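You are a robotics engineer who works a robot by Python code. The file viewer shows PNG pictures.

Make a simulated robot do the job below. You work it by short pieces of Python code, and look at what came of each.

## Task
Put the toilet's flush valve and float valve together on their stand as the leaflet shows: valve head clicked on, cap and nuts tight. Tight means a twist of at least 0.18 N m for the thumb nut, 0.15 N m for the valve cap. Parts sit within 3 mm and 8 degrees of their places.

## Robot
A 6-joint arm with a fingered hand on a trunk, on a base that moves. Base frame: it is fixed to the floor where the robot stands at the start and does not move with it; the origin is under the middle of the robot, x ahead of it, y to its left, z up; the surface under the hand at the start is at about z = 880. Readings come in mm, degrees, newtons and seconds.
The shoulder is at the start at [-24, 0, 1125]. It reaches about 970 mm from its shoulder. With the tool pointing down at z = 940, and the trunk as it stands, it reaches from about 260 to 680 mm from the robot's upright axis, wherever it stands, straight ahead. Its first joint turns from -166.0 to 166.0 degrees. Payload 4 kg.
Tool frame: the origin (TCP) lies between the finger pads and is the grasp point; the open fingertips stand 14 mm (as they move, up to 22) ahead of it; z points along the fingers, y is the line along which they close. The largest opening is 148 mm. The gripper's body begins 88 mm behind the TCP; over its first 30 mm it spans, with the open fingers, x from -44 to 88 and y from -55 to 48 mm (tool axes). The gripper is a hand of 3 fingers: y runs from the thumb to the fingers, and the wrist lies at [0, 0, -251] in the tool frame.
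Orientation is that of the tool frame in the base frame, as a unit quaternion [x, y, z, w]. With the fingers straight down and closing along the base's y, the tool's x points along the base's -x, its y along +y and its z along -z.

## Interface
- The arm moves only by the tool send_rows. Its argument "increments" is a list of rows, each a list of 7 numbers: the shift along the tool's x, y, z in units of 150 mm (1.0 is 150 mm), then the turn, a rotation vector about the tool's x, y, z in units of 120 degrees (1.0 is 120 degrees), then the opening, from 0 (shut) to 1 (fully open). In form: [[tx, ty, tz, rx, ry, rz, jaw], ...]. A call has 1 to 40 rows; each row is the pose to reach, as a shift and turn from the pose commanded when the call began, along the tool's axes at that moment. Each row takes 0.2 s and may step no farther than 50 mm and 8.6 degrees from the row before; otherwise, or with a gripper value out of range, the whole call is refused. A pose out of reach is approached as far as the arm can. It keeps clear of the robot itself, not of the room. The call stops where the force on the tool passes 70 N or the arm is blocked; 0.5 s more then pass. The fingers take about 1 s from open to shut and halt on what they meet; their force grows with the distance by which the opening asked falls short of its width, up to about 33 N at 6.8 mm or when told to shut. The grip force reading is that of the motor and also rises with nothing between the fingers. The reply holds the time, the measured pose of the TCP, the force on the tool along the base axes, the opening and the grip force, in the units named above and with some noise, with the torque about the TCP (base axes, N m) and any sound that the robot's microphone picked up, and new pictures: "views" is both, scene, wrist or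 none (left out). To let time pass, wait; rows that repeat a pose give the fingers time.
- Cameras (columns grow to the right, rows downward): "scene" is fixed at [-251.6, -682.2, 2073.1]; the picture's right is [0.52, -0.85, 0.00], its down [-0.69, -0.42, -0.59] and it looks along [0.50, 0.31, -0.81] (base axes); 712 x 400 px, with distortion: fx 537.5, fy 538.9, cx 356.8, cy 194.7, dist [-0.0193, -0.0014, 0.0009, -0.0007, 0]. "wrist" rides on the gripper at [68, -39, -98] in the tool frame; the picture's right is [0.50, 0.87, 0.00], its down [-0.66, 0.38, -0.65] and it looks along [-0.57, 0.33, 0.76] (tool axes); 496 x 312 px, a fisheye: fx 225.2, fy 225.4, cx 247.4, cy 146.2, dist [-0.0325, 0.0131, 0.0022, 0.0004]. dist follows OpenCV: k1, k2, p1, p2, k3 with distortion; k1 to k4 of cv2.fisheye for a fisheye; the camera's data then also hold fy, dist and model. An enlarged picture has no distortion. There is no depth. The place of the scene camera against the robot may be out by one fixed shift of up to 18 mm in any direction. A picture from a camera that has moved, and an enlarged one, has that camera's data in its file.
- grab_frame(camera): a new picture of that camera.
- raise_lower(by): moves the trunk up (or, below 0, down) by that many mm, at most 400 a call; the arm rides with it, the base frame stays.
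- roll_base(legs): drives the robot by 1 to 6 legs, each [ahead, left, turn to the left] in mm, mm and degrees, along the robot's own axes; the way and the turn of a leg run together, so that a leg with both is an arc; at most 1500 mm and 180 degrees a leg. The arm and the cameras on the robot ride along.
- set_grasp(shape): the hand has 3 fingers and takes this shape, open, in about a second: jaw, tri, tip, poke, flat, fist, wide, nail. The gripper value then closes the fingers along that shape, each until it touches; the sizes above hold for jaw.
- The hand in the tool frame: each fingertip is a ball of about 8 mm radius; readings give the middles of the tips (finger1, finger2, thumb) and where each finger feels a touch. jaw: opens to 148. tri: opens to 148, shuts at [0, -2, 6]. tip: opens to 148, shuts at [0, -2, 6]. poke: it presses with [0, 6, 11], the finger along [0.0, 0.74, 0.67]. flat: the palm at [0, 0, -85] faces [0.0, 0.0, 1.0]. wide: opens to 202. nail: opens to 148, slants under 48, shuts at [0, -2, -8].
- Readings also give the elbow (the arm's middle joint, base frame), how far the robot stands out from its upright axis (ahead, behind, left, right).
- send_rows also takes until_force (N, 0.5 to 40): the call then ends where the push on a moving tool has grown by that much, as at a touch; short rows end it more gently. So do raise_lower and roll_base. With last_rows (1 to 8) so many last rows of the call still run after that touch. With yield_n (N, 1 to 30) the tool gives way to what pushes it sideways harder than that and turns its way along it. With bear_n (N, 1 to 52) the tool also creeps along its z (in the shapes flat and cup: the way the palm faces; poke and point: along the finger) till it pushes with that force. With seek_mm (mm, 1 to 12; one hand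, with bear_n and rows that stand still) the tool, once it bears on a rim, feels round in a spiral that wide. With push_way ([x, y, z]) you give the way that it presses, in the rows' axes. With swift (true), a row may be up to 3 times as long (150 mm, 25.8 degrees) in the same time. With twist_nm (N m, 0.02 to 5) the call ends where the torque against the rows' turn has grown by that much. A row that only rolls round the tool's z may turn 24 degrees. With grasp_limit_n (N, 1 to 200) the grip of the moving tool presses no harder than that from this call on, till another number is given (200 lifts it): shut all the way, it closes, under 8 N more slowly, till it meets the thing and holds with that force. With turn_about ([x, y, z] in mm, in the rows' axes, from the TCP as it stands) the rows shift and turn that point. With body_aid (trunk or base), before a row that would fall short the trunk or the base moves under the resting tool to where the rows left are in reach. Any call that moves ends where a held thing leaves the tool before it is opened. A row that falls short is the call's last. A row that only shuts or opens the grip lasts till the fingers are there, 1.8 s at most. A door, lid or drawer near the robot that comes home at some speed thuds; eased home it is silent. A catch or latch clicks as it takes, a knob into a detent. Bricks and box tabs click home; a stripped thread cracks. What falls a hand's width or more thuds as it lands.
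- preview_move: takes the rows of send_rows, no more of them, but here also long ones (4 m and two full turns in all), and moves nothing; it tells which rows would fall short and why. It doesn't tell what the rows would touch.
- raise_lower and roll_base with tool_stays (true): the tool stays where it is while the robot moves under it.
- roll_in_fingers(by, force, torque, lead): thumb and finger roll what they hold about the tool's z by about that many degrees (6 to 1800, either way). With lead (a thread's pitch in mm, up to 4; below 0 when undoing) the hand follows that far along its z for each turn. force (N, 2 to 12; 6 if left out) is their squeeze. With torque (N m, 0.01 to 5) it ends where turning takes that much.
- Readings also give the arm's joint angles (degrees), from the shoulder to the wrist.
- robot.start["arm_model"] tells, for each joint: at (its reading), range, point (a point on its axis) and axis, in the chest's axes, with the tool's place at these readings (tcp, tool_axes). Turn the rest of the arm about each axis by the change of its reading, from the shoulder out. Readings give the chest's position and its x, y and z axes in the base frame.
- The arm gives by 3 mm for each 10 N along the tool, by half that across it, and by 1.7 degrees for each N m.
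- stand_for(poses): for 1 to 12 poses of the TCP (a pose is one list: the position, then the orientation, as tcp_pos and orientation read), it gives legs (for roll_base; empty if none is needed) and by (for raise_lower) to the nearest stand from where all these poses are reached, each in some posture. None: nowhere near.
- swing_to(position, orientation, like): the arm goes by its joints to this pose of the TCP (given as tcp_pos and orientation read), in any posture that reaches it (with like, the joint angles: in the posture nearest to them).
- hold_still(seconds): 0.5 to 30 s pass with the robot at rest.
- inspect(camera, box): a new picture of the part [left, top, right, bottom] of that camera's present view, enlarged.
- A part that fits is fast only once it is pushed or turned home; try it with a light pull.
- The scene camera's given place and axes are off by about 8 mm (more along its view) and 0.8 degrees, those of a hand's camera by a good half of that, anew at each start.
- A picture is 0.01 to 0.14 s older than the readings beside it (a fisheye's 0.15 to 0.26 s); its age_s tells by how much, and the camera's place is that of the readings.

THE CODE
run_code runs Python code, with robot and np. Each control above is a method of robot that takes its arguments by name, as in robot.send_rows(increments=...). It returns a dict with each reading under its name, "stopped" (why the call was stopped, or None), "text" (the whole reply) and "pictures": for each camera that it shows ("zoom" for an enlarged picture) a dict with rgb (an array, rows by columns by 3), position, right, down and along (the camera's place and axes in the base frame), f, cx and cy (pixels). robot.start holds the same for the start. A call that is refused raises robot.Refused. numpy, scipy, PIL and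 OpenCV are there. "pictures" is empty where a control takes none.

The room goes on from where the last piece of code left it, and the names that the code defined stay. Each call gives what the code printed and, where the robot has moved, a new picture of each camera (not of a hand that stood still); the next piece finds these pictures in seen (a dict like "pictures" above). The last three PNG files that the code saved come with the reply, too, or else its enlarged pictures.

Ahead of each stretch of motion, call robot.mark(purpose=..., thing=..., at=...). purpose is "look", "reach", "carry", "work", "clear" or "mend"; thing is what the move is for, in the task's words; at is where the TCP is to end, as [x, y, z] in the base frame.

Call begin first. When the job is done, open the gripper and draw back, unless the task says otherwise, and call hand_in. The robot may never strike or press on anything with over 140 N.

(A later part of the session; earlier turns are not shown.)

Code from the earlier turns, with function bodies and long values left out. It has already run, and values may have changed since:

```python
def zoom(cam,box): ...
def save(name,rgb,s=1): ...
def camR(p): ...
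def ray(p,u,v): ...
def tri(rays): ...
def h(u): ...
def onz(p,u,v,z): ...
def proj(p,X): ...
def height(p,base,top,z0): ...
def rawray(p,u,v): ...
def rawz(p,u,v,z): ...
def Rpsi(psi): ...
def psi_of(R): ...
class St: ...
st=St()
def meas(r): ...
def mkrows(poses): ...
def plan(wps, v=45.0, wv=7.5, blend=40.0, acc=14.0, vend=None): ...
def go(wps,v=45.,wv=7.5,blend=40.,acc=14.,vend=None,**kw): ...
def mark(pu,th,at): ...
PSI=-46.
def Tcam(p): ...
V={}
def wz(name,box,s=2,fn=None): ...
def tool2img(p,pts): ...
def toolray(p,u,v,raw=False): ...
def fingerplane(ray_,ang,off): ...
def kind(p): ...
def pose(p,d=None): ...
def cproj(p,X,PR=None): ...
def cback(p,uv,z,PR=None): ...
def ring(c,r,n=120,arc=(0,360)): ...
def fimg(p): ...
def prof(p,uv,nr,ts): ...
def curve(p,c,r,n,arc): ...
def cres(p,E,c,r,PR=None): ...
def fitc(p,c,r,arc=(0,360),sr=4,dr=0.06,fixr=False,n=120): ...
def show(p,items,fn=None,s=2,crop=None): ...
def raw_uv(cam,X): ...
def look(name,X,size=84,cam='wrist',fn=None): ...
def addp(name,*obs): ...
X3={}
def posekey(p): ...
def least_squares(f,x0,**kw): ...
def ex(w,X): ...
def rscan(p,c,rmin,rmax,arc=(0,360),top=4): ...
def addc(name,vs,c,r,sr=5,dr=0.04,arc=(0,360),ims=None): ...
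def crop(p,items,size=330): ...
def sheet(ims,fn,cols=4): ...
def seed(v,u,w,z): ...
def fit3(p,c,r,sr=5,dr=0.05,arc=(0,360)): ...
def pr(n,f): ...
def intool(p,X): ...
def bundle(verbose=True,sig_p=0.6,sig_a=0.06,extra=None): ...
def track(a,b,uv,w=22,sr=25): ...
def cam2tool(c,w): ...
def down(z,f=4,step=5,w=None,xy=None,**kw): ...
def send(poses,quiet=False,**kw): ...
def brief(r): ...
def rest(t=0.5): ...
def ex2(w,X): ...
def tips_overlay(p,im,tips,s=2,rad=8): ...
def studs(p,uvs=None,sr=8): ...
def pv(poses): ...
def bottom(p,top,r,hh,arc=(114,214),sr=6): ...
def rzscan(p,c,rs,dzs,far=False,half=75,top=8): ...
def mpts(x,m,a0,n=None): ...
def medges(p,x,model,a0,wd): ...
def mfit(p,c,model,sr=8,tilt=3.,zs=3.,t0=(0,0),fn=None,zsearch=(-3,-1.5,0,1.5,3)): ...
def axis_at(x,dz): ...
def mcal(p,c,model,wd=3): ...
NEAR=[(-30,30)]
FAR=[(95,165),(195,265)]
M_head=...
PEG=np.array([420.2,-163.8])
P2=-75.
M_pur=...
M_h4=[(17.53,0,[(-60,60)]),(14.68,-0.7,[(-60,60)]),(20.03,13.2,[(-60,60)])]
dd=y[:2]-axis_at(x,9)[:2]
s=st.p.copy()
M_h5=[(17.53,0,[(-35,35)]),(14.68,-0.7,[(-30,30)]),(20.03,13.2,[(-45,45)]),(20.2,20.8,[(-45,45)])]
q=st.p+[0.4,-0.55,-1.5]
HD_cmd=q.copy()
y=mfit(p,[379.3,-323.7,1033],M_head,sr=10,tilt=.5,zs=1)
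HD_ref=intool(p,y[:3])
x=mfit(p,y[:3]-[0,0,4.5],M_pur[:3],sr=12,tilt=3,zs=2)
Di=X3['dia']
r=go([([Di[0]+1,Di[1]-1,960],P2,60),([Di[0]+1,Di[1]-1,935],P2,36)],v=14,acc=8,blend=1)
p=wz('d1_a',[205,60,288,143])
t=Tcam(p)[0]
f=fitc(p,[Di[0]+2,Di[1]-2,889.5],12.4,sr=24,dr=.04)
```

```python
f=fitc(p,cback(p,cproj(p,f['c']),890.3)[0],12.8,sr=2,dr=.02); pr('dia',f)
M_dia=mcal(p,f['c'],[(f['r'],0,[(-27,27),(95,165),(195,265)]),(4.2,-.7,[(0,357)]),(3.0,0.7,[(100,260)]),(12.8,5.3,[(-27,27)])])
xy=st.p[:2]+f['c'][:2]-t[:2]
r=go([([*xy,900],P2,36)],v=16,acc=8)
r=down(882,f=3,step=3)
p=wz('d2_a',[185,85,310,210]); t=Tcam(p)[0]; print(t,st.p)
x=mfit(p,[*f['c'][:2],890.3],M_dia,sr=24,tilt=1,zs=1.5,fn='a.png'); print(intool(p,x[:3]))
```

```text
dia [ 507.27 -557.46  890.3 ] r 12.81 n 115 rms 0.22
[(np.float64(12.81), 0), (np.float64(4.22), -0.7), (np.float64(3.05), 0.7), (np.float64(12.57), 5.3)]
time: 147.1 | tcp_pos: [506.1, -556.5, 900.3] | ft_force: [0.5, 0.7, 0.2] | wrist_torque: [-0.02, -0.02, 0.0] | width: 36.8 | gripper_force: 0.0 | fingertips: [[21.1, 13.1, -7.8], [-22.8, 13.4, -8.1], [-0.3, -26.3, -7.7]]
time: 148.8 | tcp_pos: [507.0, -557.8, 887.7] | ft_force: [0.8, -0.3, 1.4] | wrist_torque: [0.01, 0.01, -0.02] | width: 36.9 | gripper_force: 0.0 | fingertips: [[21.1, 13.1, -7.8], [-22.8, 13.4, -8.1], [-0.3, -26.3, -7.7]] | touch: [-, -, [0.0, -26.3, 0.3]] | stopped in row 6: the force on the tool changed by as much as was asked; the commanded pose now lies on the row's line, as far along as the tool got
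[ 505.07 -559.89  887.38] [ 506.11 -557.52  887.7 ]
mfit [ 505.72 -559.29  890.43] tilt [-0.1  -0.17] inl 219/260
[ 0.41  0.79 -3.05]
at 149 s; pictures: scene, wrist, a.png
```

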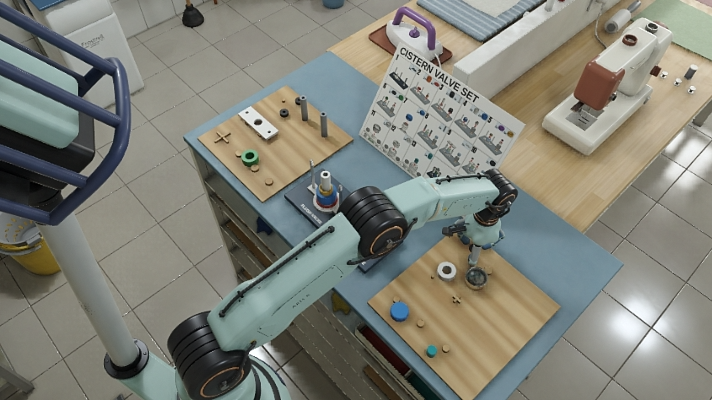

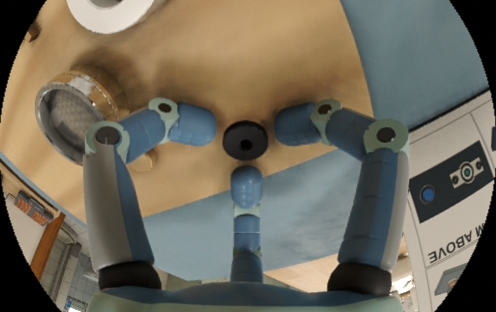

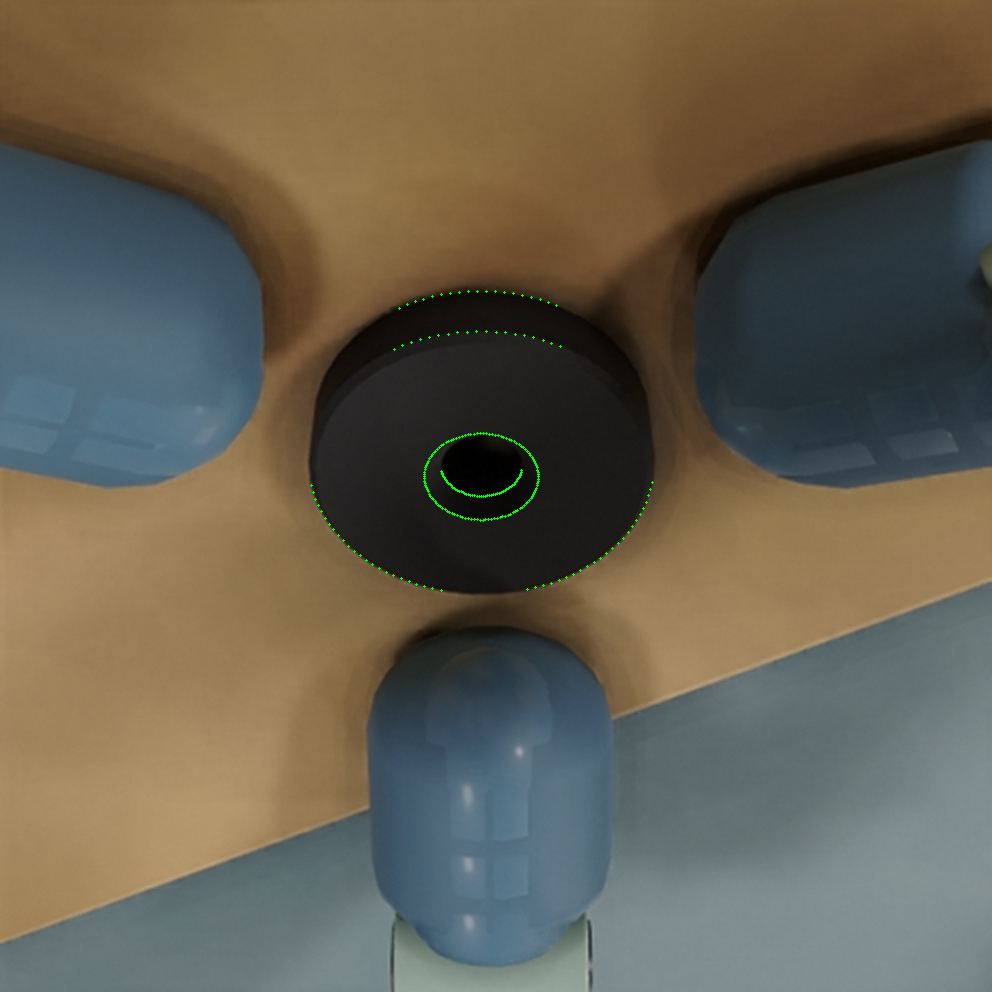

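```python
r=send([(st.p,st.R,0),(st.p,st.R,0)],grasp_limit_n=5,bear_n=3)
p=wz('d3_a',[185,85,310,210]); t=Tcam(p)[0]; print(t,st.p)
x=mfit(p,t+[0,0,3],M_dia,sr=20,tilt=3,zs=1.5,fn='a.png'); print(intool(p,x[:3]))
```

```text
time: 150.5 | tcp_pos: [507.1, -557.7, 887.2] | ft_force: [0.9, -0.4, 3.1] | mean force: [0.58, -0.36, 2.07] | wrist_torque: [0.01, -0.01, -0.03] | width: 21.8 | gripper_force: 3.9 | fingertips: [[15.1, 9.5, -9.6], [-15.4, 9.9, -8.7], [-0.6, -20.1, -8.6]] | touch: [[11.5, 5.0, -5.7], [-10.7, 6.0, -6.9], [1.1, -14.1, -6.5]]
[ 506.43 -559.17  887.62] [ 506.11 -557.52  887.2 ]
mfit [ 506.51 -559.74  891.18] tilt [-0.41 -0.28] inl 211/260
[-0.58 -0.05 -3.56]
at 151 s; pictures: scene, wrist, a.png
```

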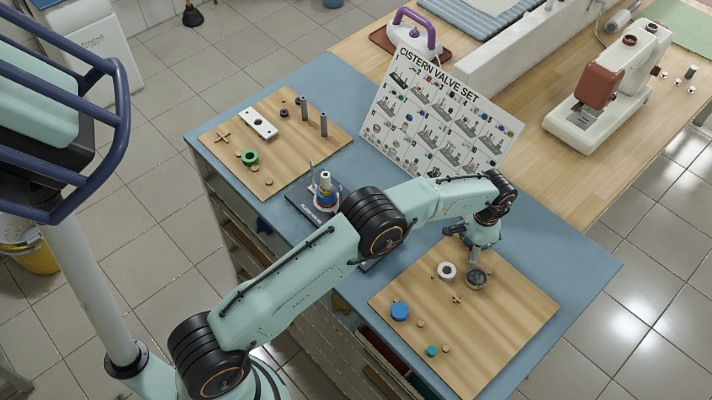

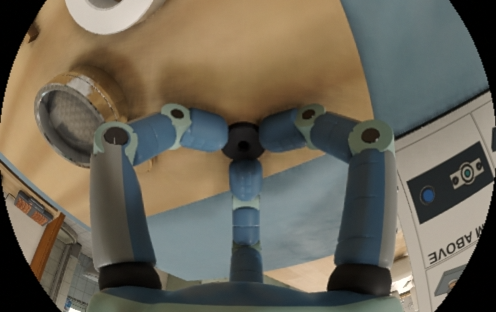

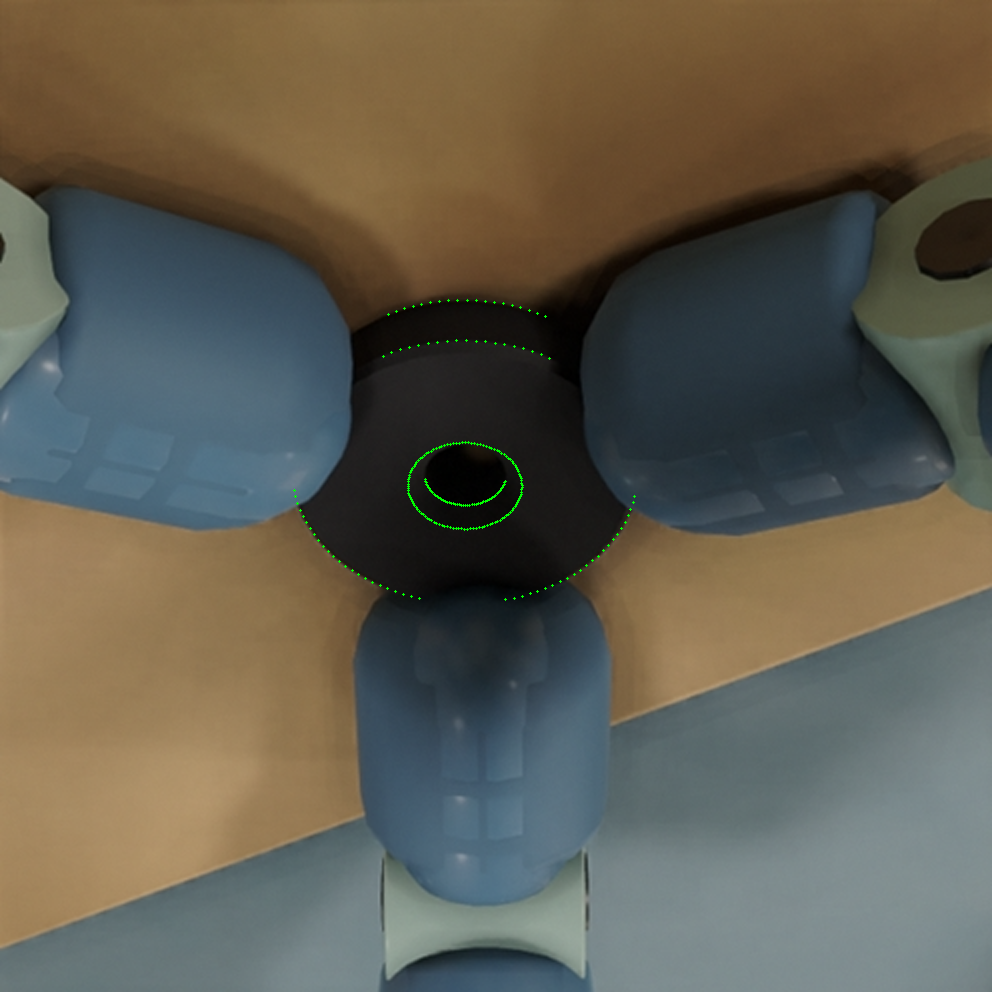

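```python
mark('carry','black diaphragm',[HD_cmd[0],HD_cmd[1],1037])
s=st.p.copy()
r=send([(s+[0,0,z_],st.R,0) for z_ in (5,12,16)])
p=wz('d4_a',[185,85,310,210]); t=Tcam(p)[0]; x=mfit(p,t+[0,0,3],M_dia,sr=10,tilt=3,zs=1.5); print(intool(p,x[:3]),cproj(p,x[:3]))
rest()
p=wz('d5_a',[185,85,310,210]); t=Tcam(p)[0]; x=mfit(p,t+[0,0,3],M_dia,sr=10,tilt=3,zs=1.5,fn='a.png'); print(intool(p,x[:3]),cproj(p,x[:3]))
```

```text
time: 151.5 | tcp_pos: [507.1, -557.1, 901.9] | ft_force: [-0.5, 0.3, -0.5] | wrist_torque: [0.0, -0.01, -0.02] | width: 21.1 | gripper_force: 4.3 | fingertips: [[14.7, 7.3, -8.4], [-15.1, 8.0, -9.1], [0.0, -20.0, -8.4]] | touch: [[10.5, 3.9, -6.5], [-10.1, 5.6, -5.7], [1.0, -14.0, -5.4]]
mfit [ 506.58 -558.8   904.89] tilt [-0.83 -1.99] inl 210/260
[-0.34 -0.4  -2.45] [[230.95 233.09]]
time: 152.0 | tcp_pos: [507.1, -557.0, 901.7] | ft_force: [0.0, 0.7, -1.0] | mean force: [-0.19, 0.01, -0.37] | wrist_torque: [-0.01, -0.02, -0.03] | width: 21.1 | gripper_force: 3.9 | fingertips: [[14.7, 7.3, -8.4], [-15.1, 8.0, -9.1], [0.0, -20.0, -8.4]] | touch: [[11.2, 4.6, -6.2], [-10.0, 6.0, -5.7], [1.3, -14.5, -5.2]]
mfit [ 506.54 -558.76  904.64] tilt [-0.79 -2.09] inl 220/260
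[-0.39 -0.46 -2.41] [[230.42 233.01]]
at 152 s; pictures: scene, wrist, a.png
```

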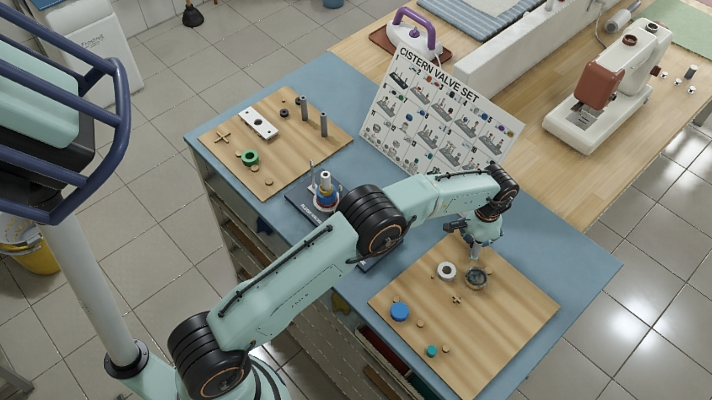

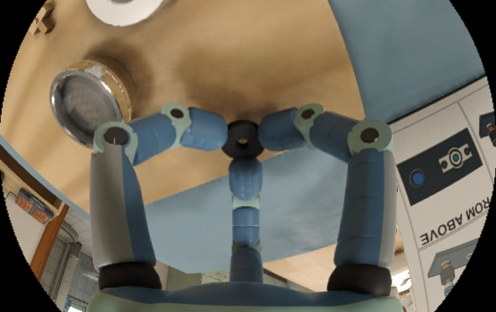

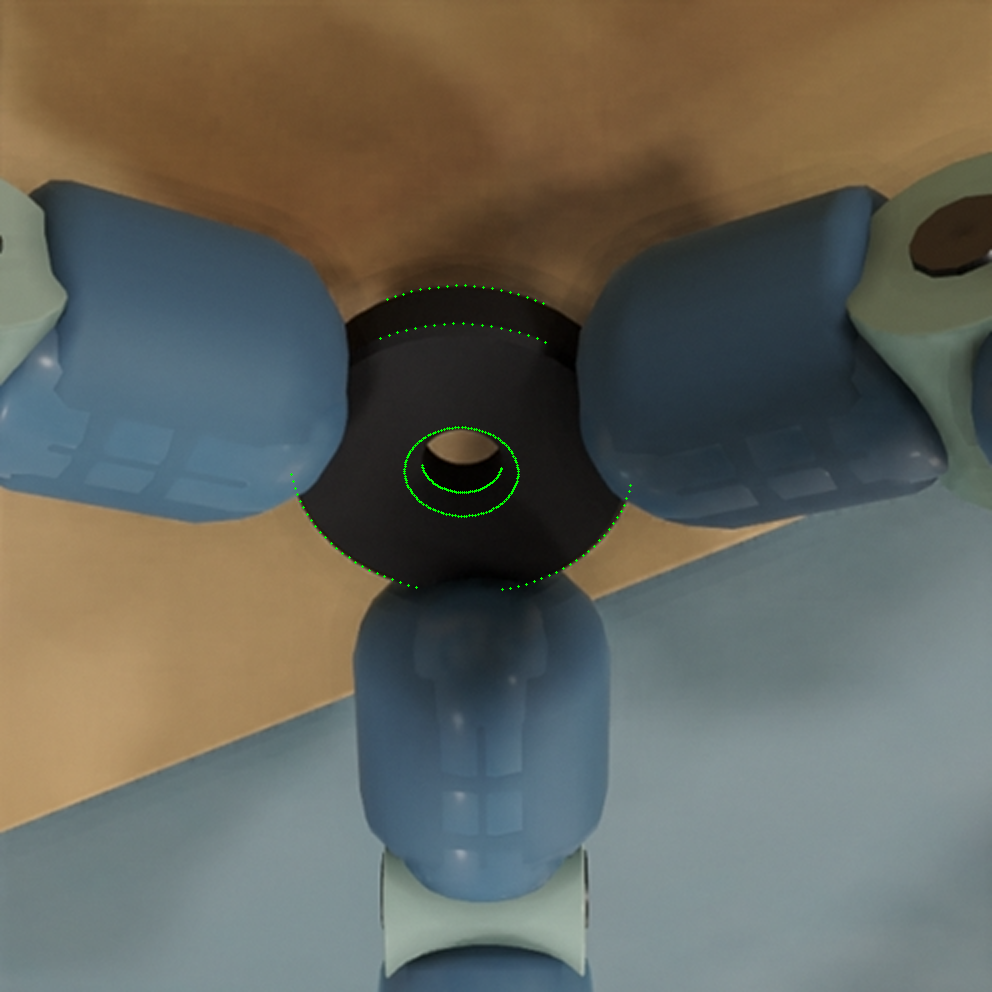

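```python
xy=HD_cmd[:2]+(st.R@np.r_[HD_ref[:2]-intool(p,x[:3])[:2],0])[:2]
r=go([([495,-535,985],P2,0),([400,-365,1062],P2,0),([*xy,1060],P2,0),([*xy,1046],P2,0)],blend=[40,35,10],v=42,acc=9)
rest()
p=wz('d6_a',[195,75,300,180]); t=Tcam(p)[0]; x=mfit(p,t+[0,0,2.5],M_dia,sr=10,tilt=3,zs=1.5); print(intool(p,x[:3]))
M_h6=[(17.53,0,[(-45,45)]),(14.68,-0.7,[(-35,35)]),(20.03,13.2,[(-60,60)]),(20.2,20.8,[(-50,50)])]
y=mfit(p,t-[0,0,15.58-(HD_cmd[2]-1046)],M_h6,sr=16,tilt=.3,zs=1,zsearch=(-1,0,1),t0=(-.57,.89),fn='a.png'); print(intool(p,y[:3]),y[:2]-axis_at(x,5.3)[:2])
```

```text
time: 155.0 | tcp_pos: [378.5, -321.3, 1044.1] | ft_force: [-0.8, -1.0, -0.3] | wrist_torque: [0.01, -0.03, -0.02] | width: 21.1 | gripper_force: 5.1 | fingertips: [[15.3, 7.9, -9.0], [-15.1, 8.0, -9.1], [0.5, -20.1, -9.3]] | touch: [[11.6, 4.1, -4.5], [-10.0, 5.8, -6.2], [1.3, -14.3, -4.7]]
time: 155.5 | tcp_pos: [378.4, -321.5, 1044.4] | ft_force: [-0.8, -0.7, -0.4] | mean force: [-0.02, 0.09, -0.05] | wrist_torque: [-0.01, -0.02, -0.02] | width: 21.1 | gripper_force: 4.6 | fingertips: [[15.3, 7.9, -9.0], [-15.1, 8.0, -9.1], [0.5, -20.1, -9.3]] | touch: [[11.1, 3.7, -4.4], [-10.4, 5.8, -5.6], [1.6, -13.8, -5.3]]
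mfit [ 376.35 -323.61 1044.29] tilt [-0.01 -1.4 ] inl 221/260
[-0.5  -0.32 -2.36]
mfit [ 378.61 -323.59 1031.61] tilt [-0.12  1.39] inl 101/130
[-1.04  1.82 10.33] [2.13 0.02]
at 156 s; pictures: scene, wrist, a.png
```

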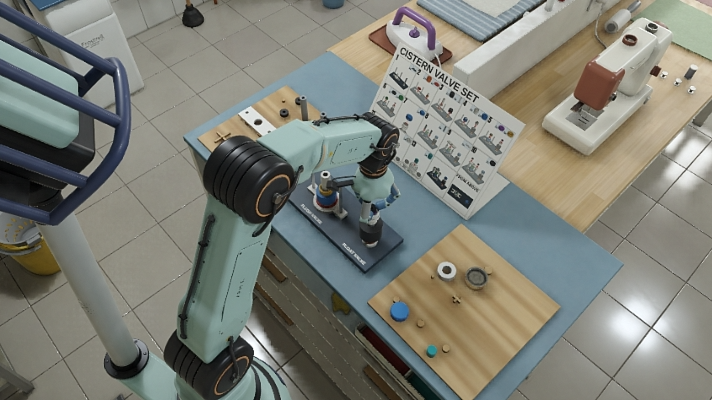

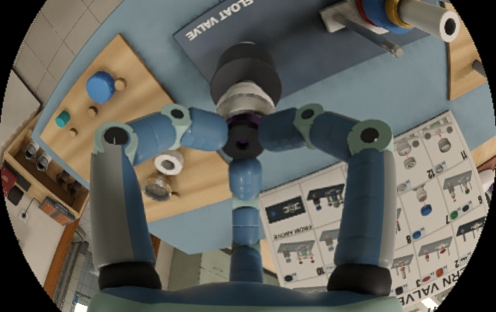

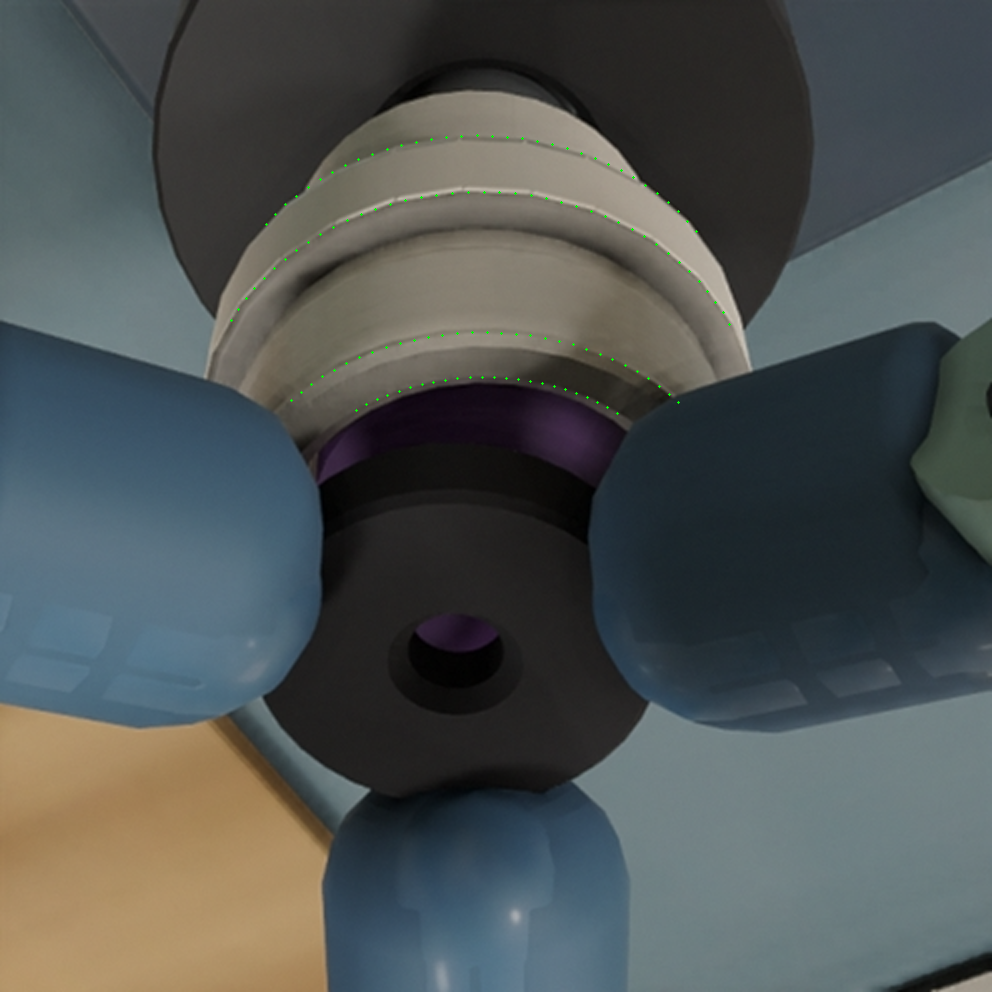

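```python
def widthdepth(p,c,r,arcs):
    x=mfit(p,c,[(r,0,arcs)],sr=8,tilt=.01,zs=50,zsearch=(-4,-2,0,2,4)); return intool(p,x[:3])
pa=V['u10_a']; ta=Tcam(pa)[0]
A=widthdepth(pa,ta-[0,0,15.58+53],28.5,[(45,110),(-110,-45)]); Bq=widthdepth(p,t-[0,0,10.3+53],28.5,[(45,110),(-110,-45)])
print(A,Bq,Bq-A,'head in tool now',HD_ref+Bq-A)
```

```text
mfit [ 378.71 -322.57  982.24] tilt [-0.  0.] inl 34/44
mfit [ 377.44 -322.45  980.17] tilt [-0.  0.] inl 35/44
[ 0.96 -0.67 68.64] [ 0.42  0.78 61.77] [-0.54  1.45 -6.86] head in tool now [-0.28  1.39  8.72]
at 156 s; pictures: none, as the robot has not moved
```

```python
xy=st.p[:2]+[1.65,0.45]; s=st.p.copy()
r=send([(np.r_[xy,s[2]-dz],st.R,0) for dz in (1,3,5,7,8.5)],until_force=2)
p=wz('d7_a',[195,75,300,180]); t=Tcam(p)[0]; x=mfit(p,t+[0,0,2.5],M_dia,sr=10,tilt=3,zs=1.5); print(intool(p,x[:3]))
y=mfit(p,t-[0,0,3.3],M_h6,sr=16,tilt=.3,zs=.5,zsearch=(0,),t0=(-.57,.89),fn='a.png'); print(intool(p,y[:3]),y[:2]-axis_at(x,5.3)[:2],st.p)
```

```text
time: 157.0 | tcp_pos: [379.7, -322.2, 1035.9] | ft_force: [0.2, 0.8, -0.1] | wrist_torque: [0.01, 0.0, 0.02] | width: 21.1 | gripper_force: 5.1 | fingertips: [[15.3, 7.9, -9.0], [-15.1, 8.0, -9.1], [0.5, -20.1, -9.3]] | touch: [[11.0, 5.2, -4.6], [-10.0, 5.9, -6.1], [1.5, -13.6, -5.2]]
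mfit [ 379.14 -322.66 1038.83] tilt [-0.07 -1.53] inl 221/260
[-0.47 -0.35 -2.38]
mfit [ 379.59 -323.3  1033.13] tilt [-0.24  1.14] inl 111/130
[-1.19 -0.11  3.32] [ 0.3  -0.63] [ 380.25 -321.42 1037.5 ]
at 157 s; pictures: scene, wrist, a.png
```

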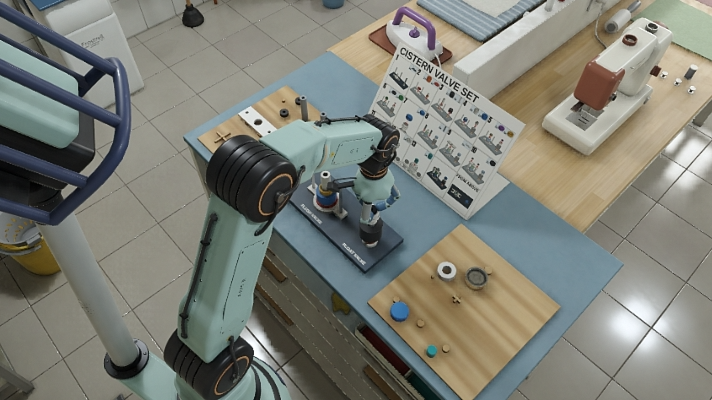

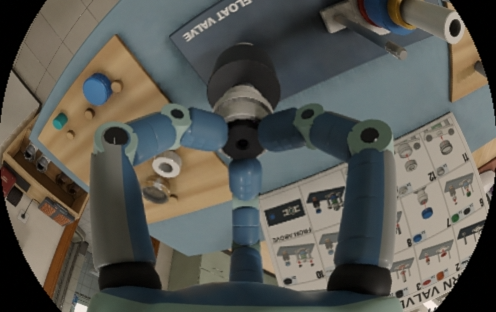

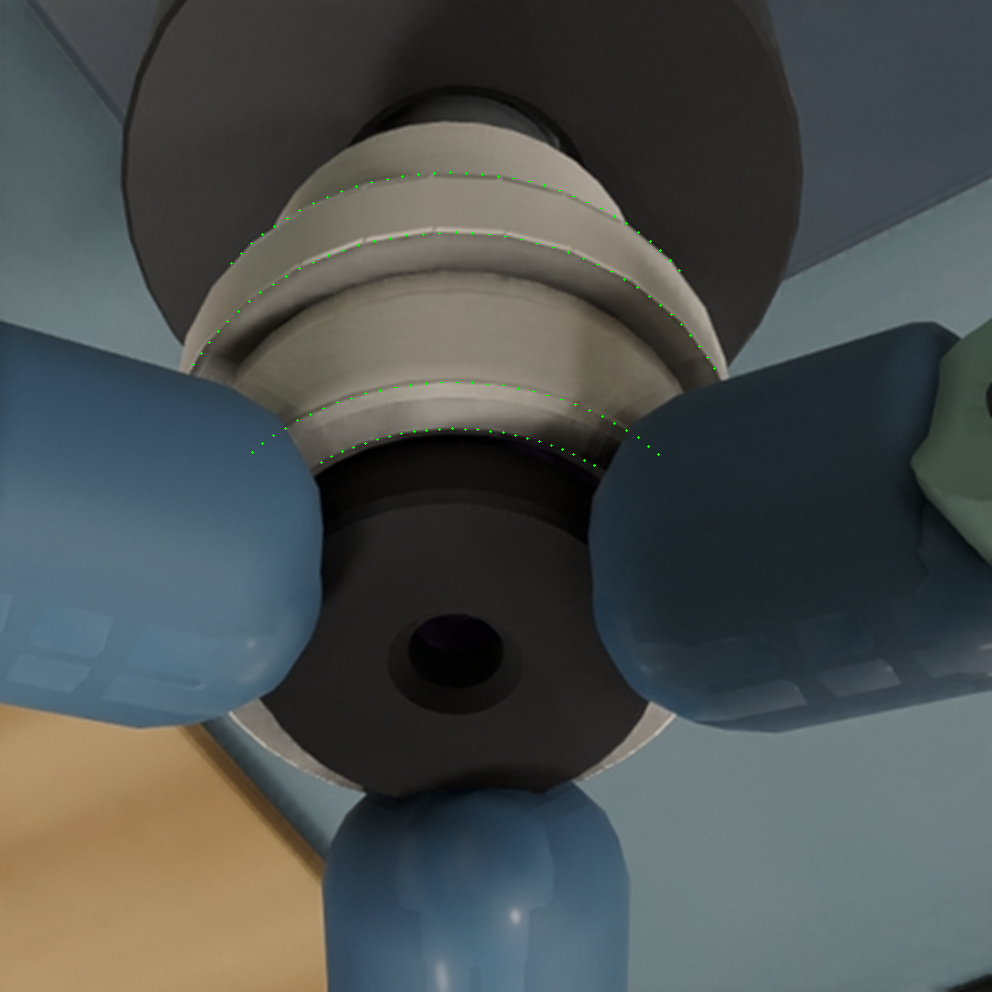

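```python
mark('clear','black diaphragm',[*st.p[:2],1085])
r=send([(st.p,st.R,36),(st.p+[0,0,3],st.R,38),(st.p+[0,0,12],st.R,42)])
p=wz('d8_a',[195,65,300,170],fn='a.png')
```

```text
time: 158.9 | tcp_pos: [380.2, -321.2, 1048.0] | ft_force: [0.1, -0.4, 0.8] | wrist_torque: [0.02, -0.01, -0.01] | width: 40.6 | gripper_force: 0.0 | fingertips: [[24.4, 15.3, -8.0], [-24.9, 13.9, -7.5], [0.0, -27.4, -9.1]]
at 159 s; pictures: scene, wrist, a.png
```

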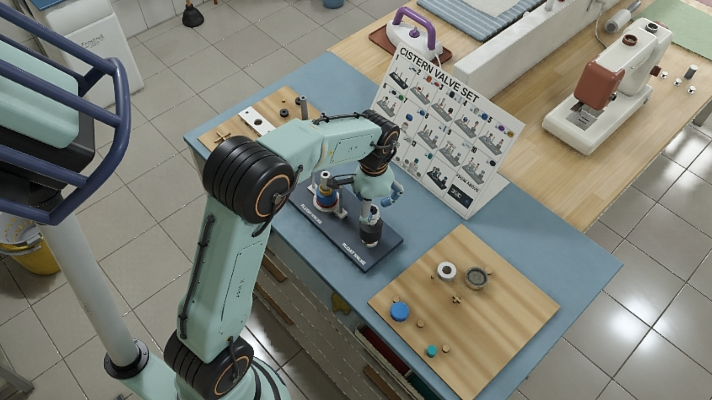

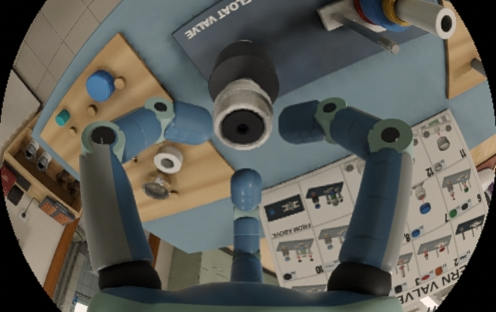

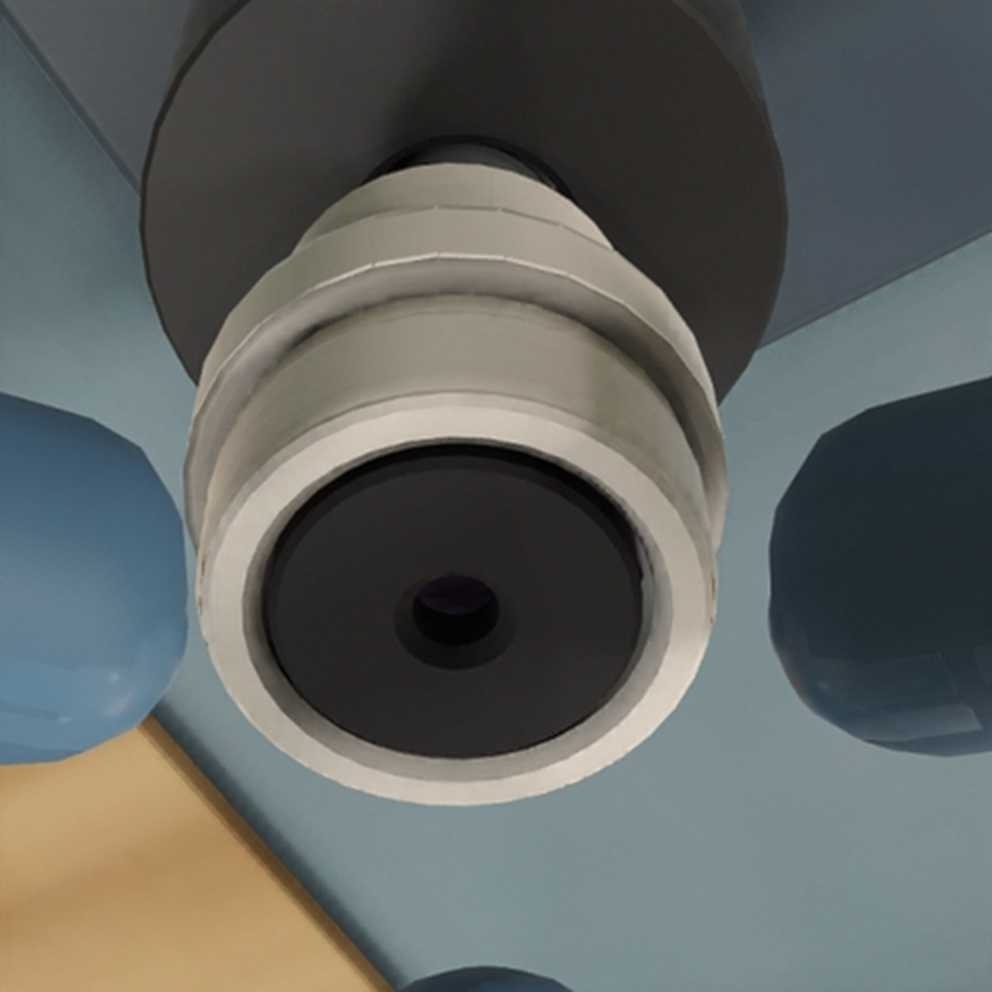

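```python
G=np.array([430.8,106.8,910.])
for u_,v_ in ((366,280),(557,460)):
    c=seed('S_l2',u_,v_,893); print(c,np.linalg.norm(c[:2]-G[:2]),np.degrees(np.arctan2(*(c-G)[1::-1])))
mark('reach','green float',[G[0],G[1],910])
r=go([([*st.p[:2],1080],P2,50),([415,-40,1075],PSI,110),([G[0],G[1],1005],PSI,135)],blend=[15,50])
r=robot.set_grasp(shape='tip'); brief(r); st.w=148
r=go([([G[0],G[1],980],PSI,80),([G[0],G[1],948],PSI,68)],v=14,acc=8,blend=1); rest()
p=wz('g1_a',[175,25,320,170]); t=Tcam(p)[0]; print(t)
f=fitc(p,G,23.3,sr=20,dr=.03); pr('green',f); print(rscan(p,f['c'],8,26)); show(p,[f],'a.png')
```

```text
[433.12 149.81 893.  ] 43.06941212716449 86.9151741607009
[413.94  77.77 893.  ] 33.574433290562716 -120.14446123887633
time: 161.9 | tcp_pos: [429.7, 107.2, 1003.6] | ft_force: [0.2, 0.5, 0.5] | wrist_torque: [0.0, -0.01, 0.03] | width: 133.7 | gripper_force: 0.1 | fingertips: [[65.4, 37.6, 5.9], [-65.2, 37.9, 6.2], [0.9, -75.8, 5.6]]
time: 162.8 | tcp_pos: [430.0, 106.8, 1003.9] | ft_force: [-0.5, -0.6, -0.5] | wrist_torque: [0.01, -0.01, -0.01] | width: 146.4 | gripper_force: 0.1 | fingertips: [[71.6, 41.3, 5.9], [-71.0, 40.8, 6.3], [0.0, -82.7, 6.2]]
time: 164.2 | tcp_pos: [432.2, 107.3, 946.2] | ft_force: [0.9, 0.4, -0.6] | wrist_torque: [0.04, 0.01, -0.03] | width: 79.0 | gripper_force: 1.8 | fingertips: [[38.9, 23.5, 6.0], [-38.3, 22.5, 5.9], [0.8, -49.3, 6.7]]
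time: 164.8 | tcp_pos: [432.2, 107.4, 946.3] | ft_force: [0.1, 0.8, 0.3] | mean force: [-0.04, -0.19, -0.19] | wrist_torque: [0.0, -0.01, 0.01] | width: 68.3 | gripper_force: 0.0 | fingertips: [[34.7, 20.7, 6.0], [-35.2, 20.1, 4.7], [-0.5, -43.4, 6.3]]
[431.51 105.42 946.1 ]
green [430.6  108.97 910.  ] r 23.16 n 108 rms 0.28
[(12.3, 14.8), (12.85, 11.6), (13.9, 16.4), (23.15, 20.7)]
at 165 s; pictures: scene, wrist, a.png
```

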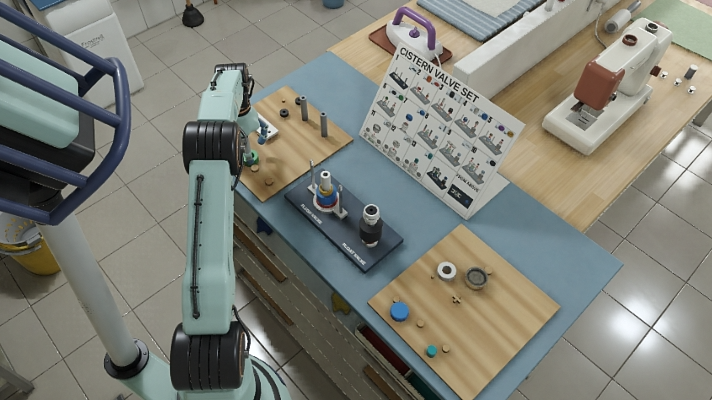

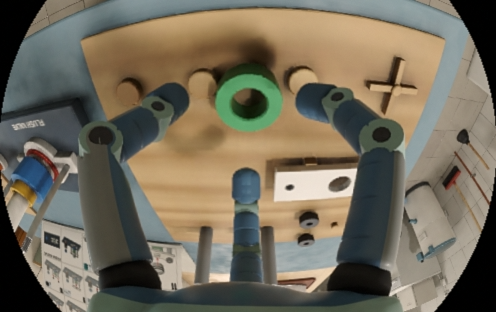

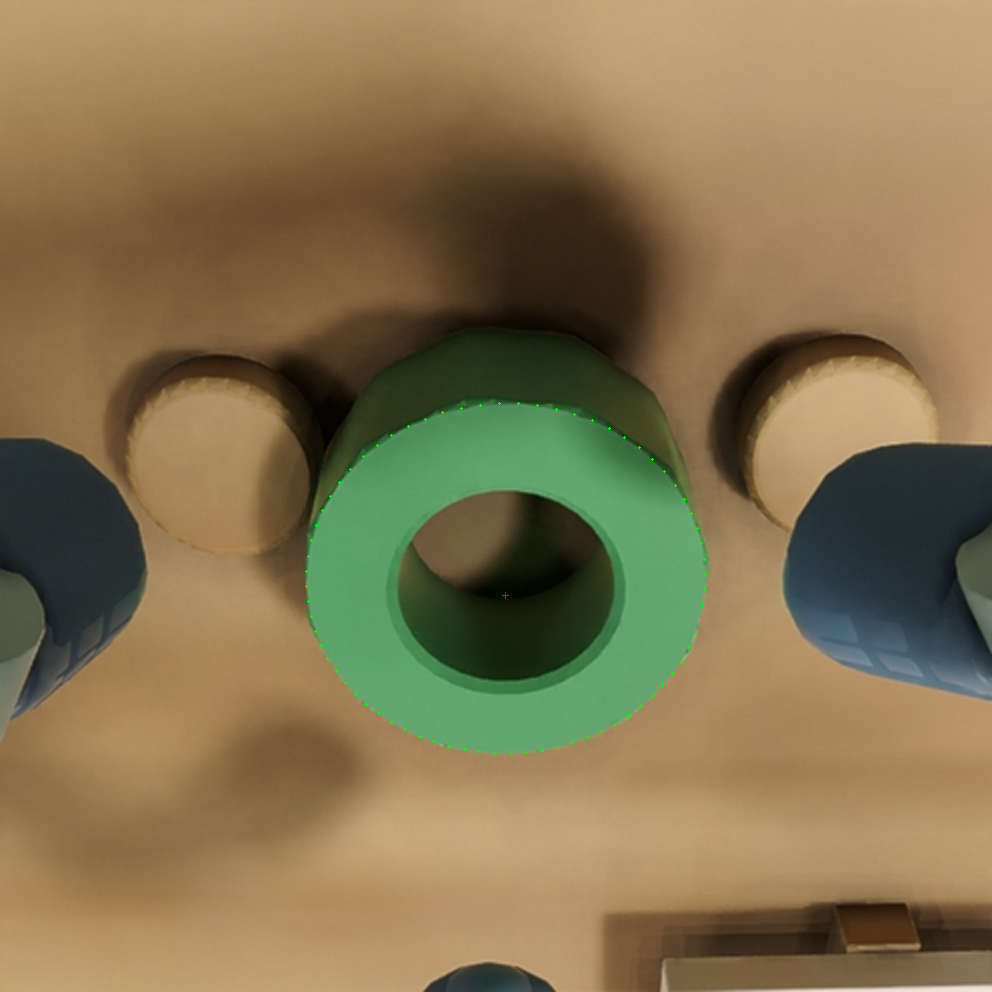

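```python
g1=fitc(p,f['c'],13.9,sr=2,dr=.02); pr('ch',g1)
M_gr=mcal(p,g1['c'],[(13.9,0,[(50,310)]),(12.6,1.5,[(100,260)]),(23.2,0.3,NEAR+FAR),(23.3,24.5,NEAR)])
xy=st.p[:2]+f['c'][:2]-t[:2]
r=go([([*xy,919],PSI,62)],v=20,acc=10,quiet=True)
r=down(913.5,f=2,step=3)
r=send([(st.p,st.R,0)],grasp_limit_n=12)
if r.get('touch') and 38<r['width']<48:
    mark('carry','green float',[*PEG,995])
    r=go([([*xy,1010],PSI,0),([425,-20,1082],PSI,0),([*PEG,1082],PSI,0)],blend=[40,50])
    rest()
    p=wz('g2_a',[165,30,330,195]); t=Tcam(p)[0]; print(t)
    x=mfit(p,t+[0,0,-3],M_gr,sr=16,fn='a.png'); print(intool(p,x[:3]),axis_at(x,25))
    q=wz('g2_b',[205,25,288,108],fn='b.png')
```

```text
ch [431.02 108.93 910.  ] r 13.64 n 75 rms 0.36
[(np.float64(13.75), 0), (np.float64(12.6), 1.5), (np.float64(23.14), 0.3), (np.float64(23.42), 24.5)]
time: 166.7 | tcp_pos: [429.7, 110.5, 912.1] | ft_force: [-0.6, 0.4, 0.7] | wrist_torque: [-0.01, -0.02, -0.01] | width: 61.6 | gripper_force: 0.0 | fingertips: [[33.8, 18.9, 6.3], [-33.4, 19.7, 5.8], [0.7, -38.6, 6.4]]
time: 168.0 | tcp_pos: [429.7, 110.6, 912.2] | ft_force: [-0.4, 0.1, 0.7] | mean force: [0.08, -0.23, 0.29] | wrist_torque: [0.0, 0.0, -0.01] | width: 45.3 | gripper_force: 11.9 | fingertips: [[25.0, 14.1, 5.6], [-25.8, 15.5, 5.0], [0.4, -28.7, 5.2]] | touch: [[18.6, 12.4, 3.8], [-21.1, 12.7, 5.4], [0.3, -21.6, 5.0]]
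time: 170.7 | tcp_pos: [419.5, -162.8, 1081.2] | ft_force: [0.0, -0.1, -0.5] | wrist_torque: [0.01, -0.02, 0.0] | width: 44.0 | gripper_force: 12.1 | fingertips: [[25.0, 14.1, 5.6], [-25.8, 15.5, 5.0], [0.1, -25.9, 5.4]] | touch: [[19.2, 13.4, 5.3], [-20.8, 13.7, 4.0], [1.2, -21.6, 4.8]]
time: 171.2 | tcp_pos: [419.3, -162.4, 1081.1] | ft_force: [0.0, -0.5, 0.0] | mean force: [0.09, 0.41, -0.15] | wrist_torque: [-0.03, 0.01, -0.01] | width: 44.0 | gripper_force: 11.8 | fingertips: [[24.1, 14.1, 4.8], [-25.8, 15.5, 5.0], [0.1, -25.9, 5.4]] | touch: [[19.1, 12.6, 5.0], [-20.6, 13.3, 5.0], [1.1, -22.4, 4.6]]
[ 420.2  -164.01 1080.07]
mfit [ 421.22 -162.69 1079.44] tilt [-0.04  0.79] inl 189/231
[0.25 1.65 0.63] [ 420.87 -162.7  1054.44]
at 171 s; pictures: scene, wrist, a.png, b.png
```

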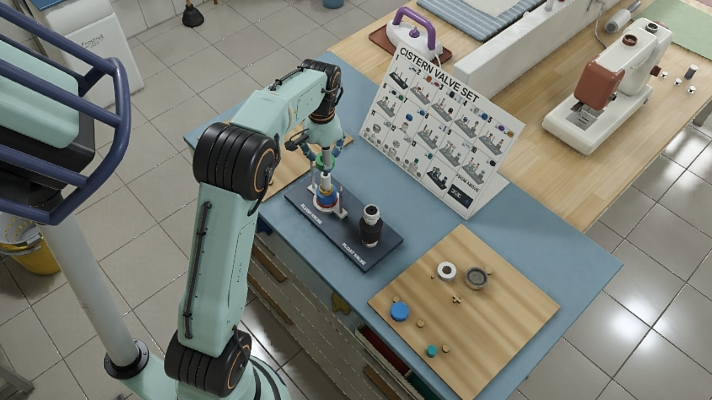

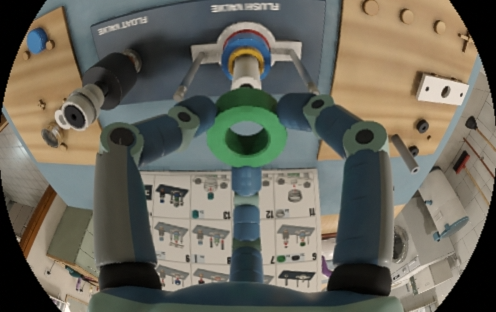

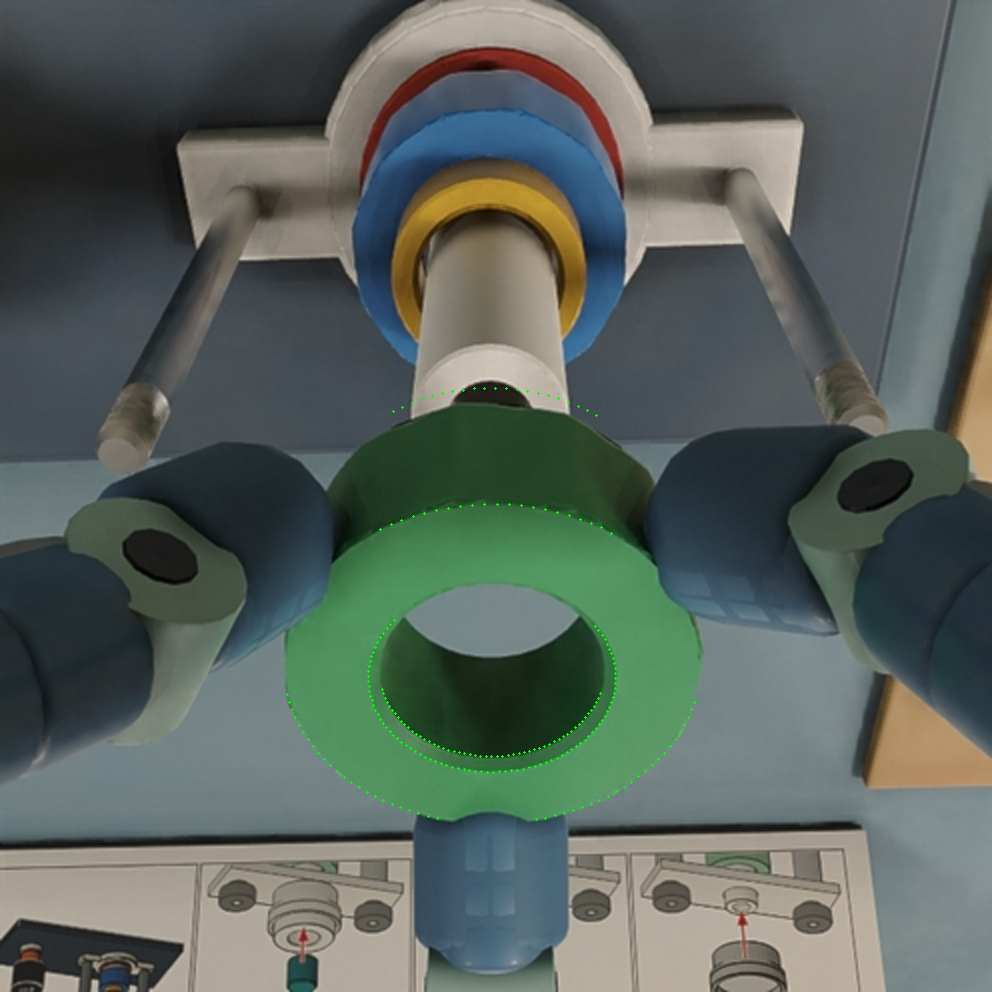

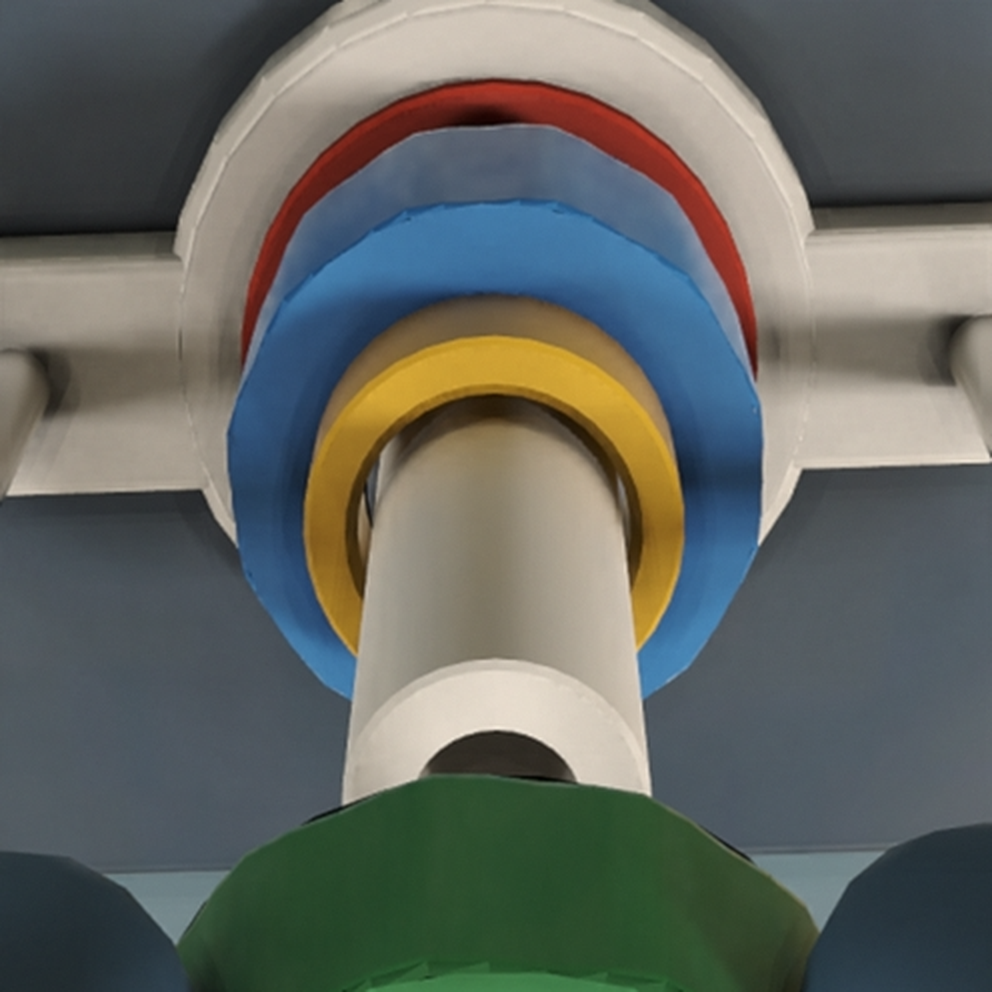

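```python
M_gr2=mcal(V['g1_a'],g1['c'],M_gr+[(12.6,23.3,[(140,220)])])
for t0 in ((0,0),(-1,-3.5)):
    x=mfit(p,t+[1,1,-.6],M_gr2,sr=8,tilt=6,t0=t0,fn='a.png'); print(intool(p,x[:3]),axis_at(x,25))
M_tt=[(6.68,0,[(-55,55)]),(11.95,0.7,[(-80,80)])]
y=mfit(q,[420.5,-163.7,1016.6],M_tt,sr=14,tilt=.1,zs=.7,zsearch=(0,),fn='b.png')
```

```text
[(np.float64(13.73), 0), (np.float64(12.6), 1.5), (np.float64(23.13), 0.3), (np.float64(23.43), 24.5), (np.float64(13.12), 23.3)]
mfit [ 421.25 -162.69 1079.42] tilt [-0.18  0.75] inl 186/258
[0.23 1.67 0.66] [ 420.93 -162.77 1054.42]
mfit [ 424.03 -163.   1075.9 ] tilt [-2.11 -2.16] inl 155/258
[-1.91  3.45  4.18] [ 424.98 -163.92 1050.94]
mfit [ 420.01 -162.68 1019.63] tilt [-0. -0.] inl 86/91
at 171 s; pictures: a.png, b.png
```

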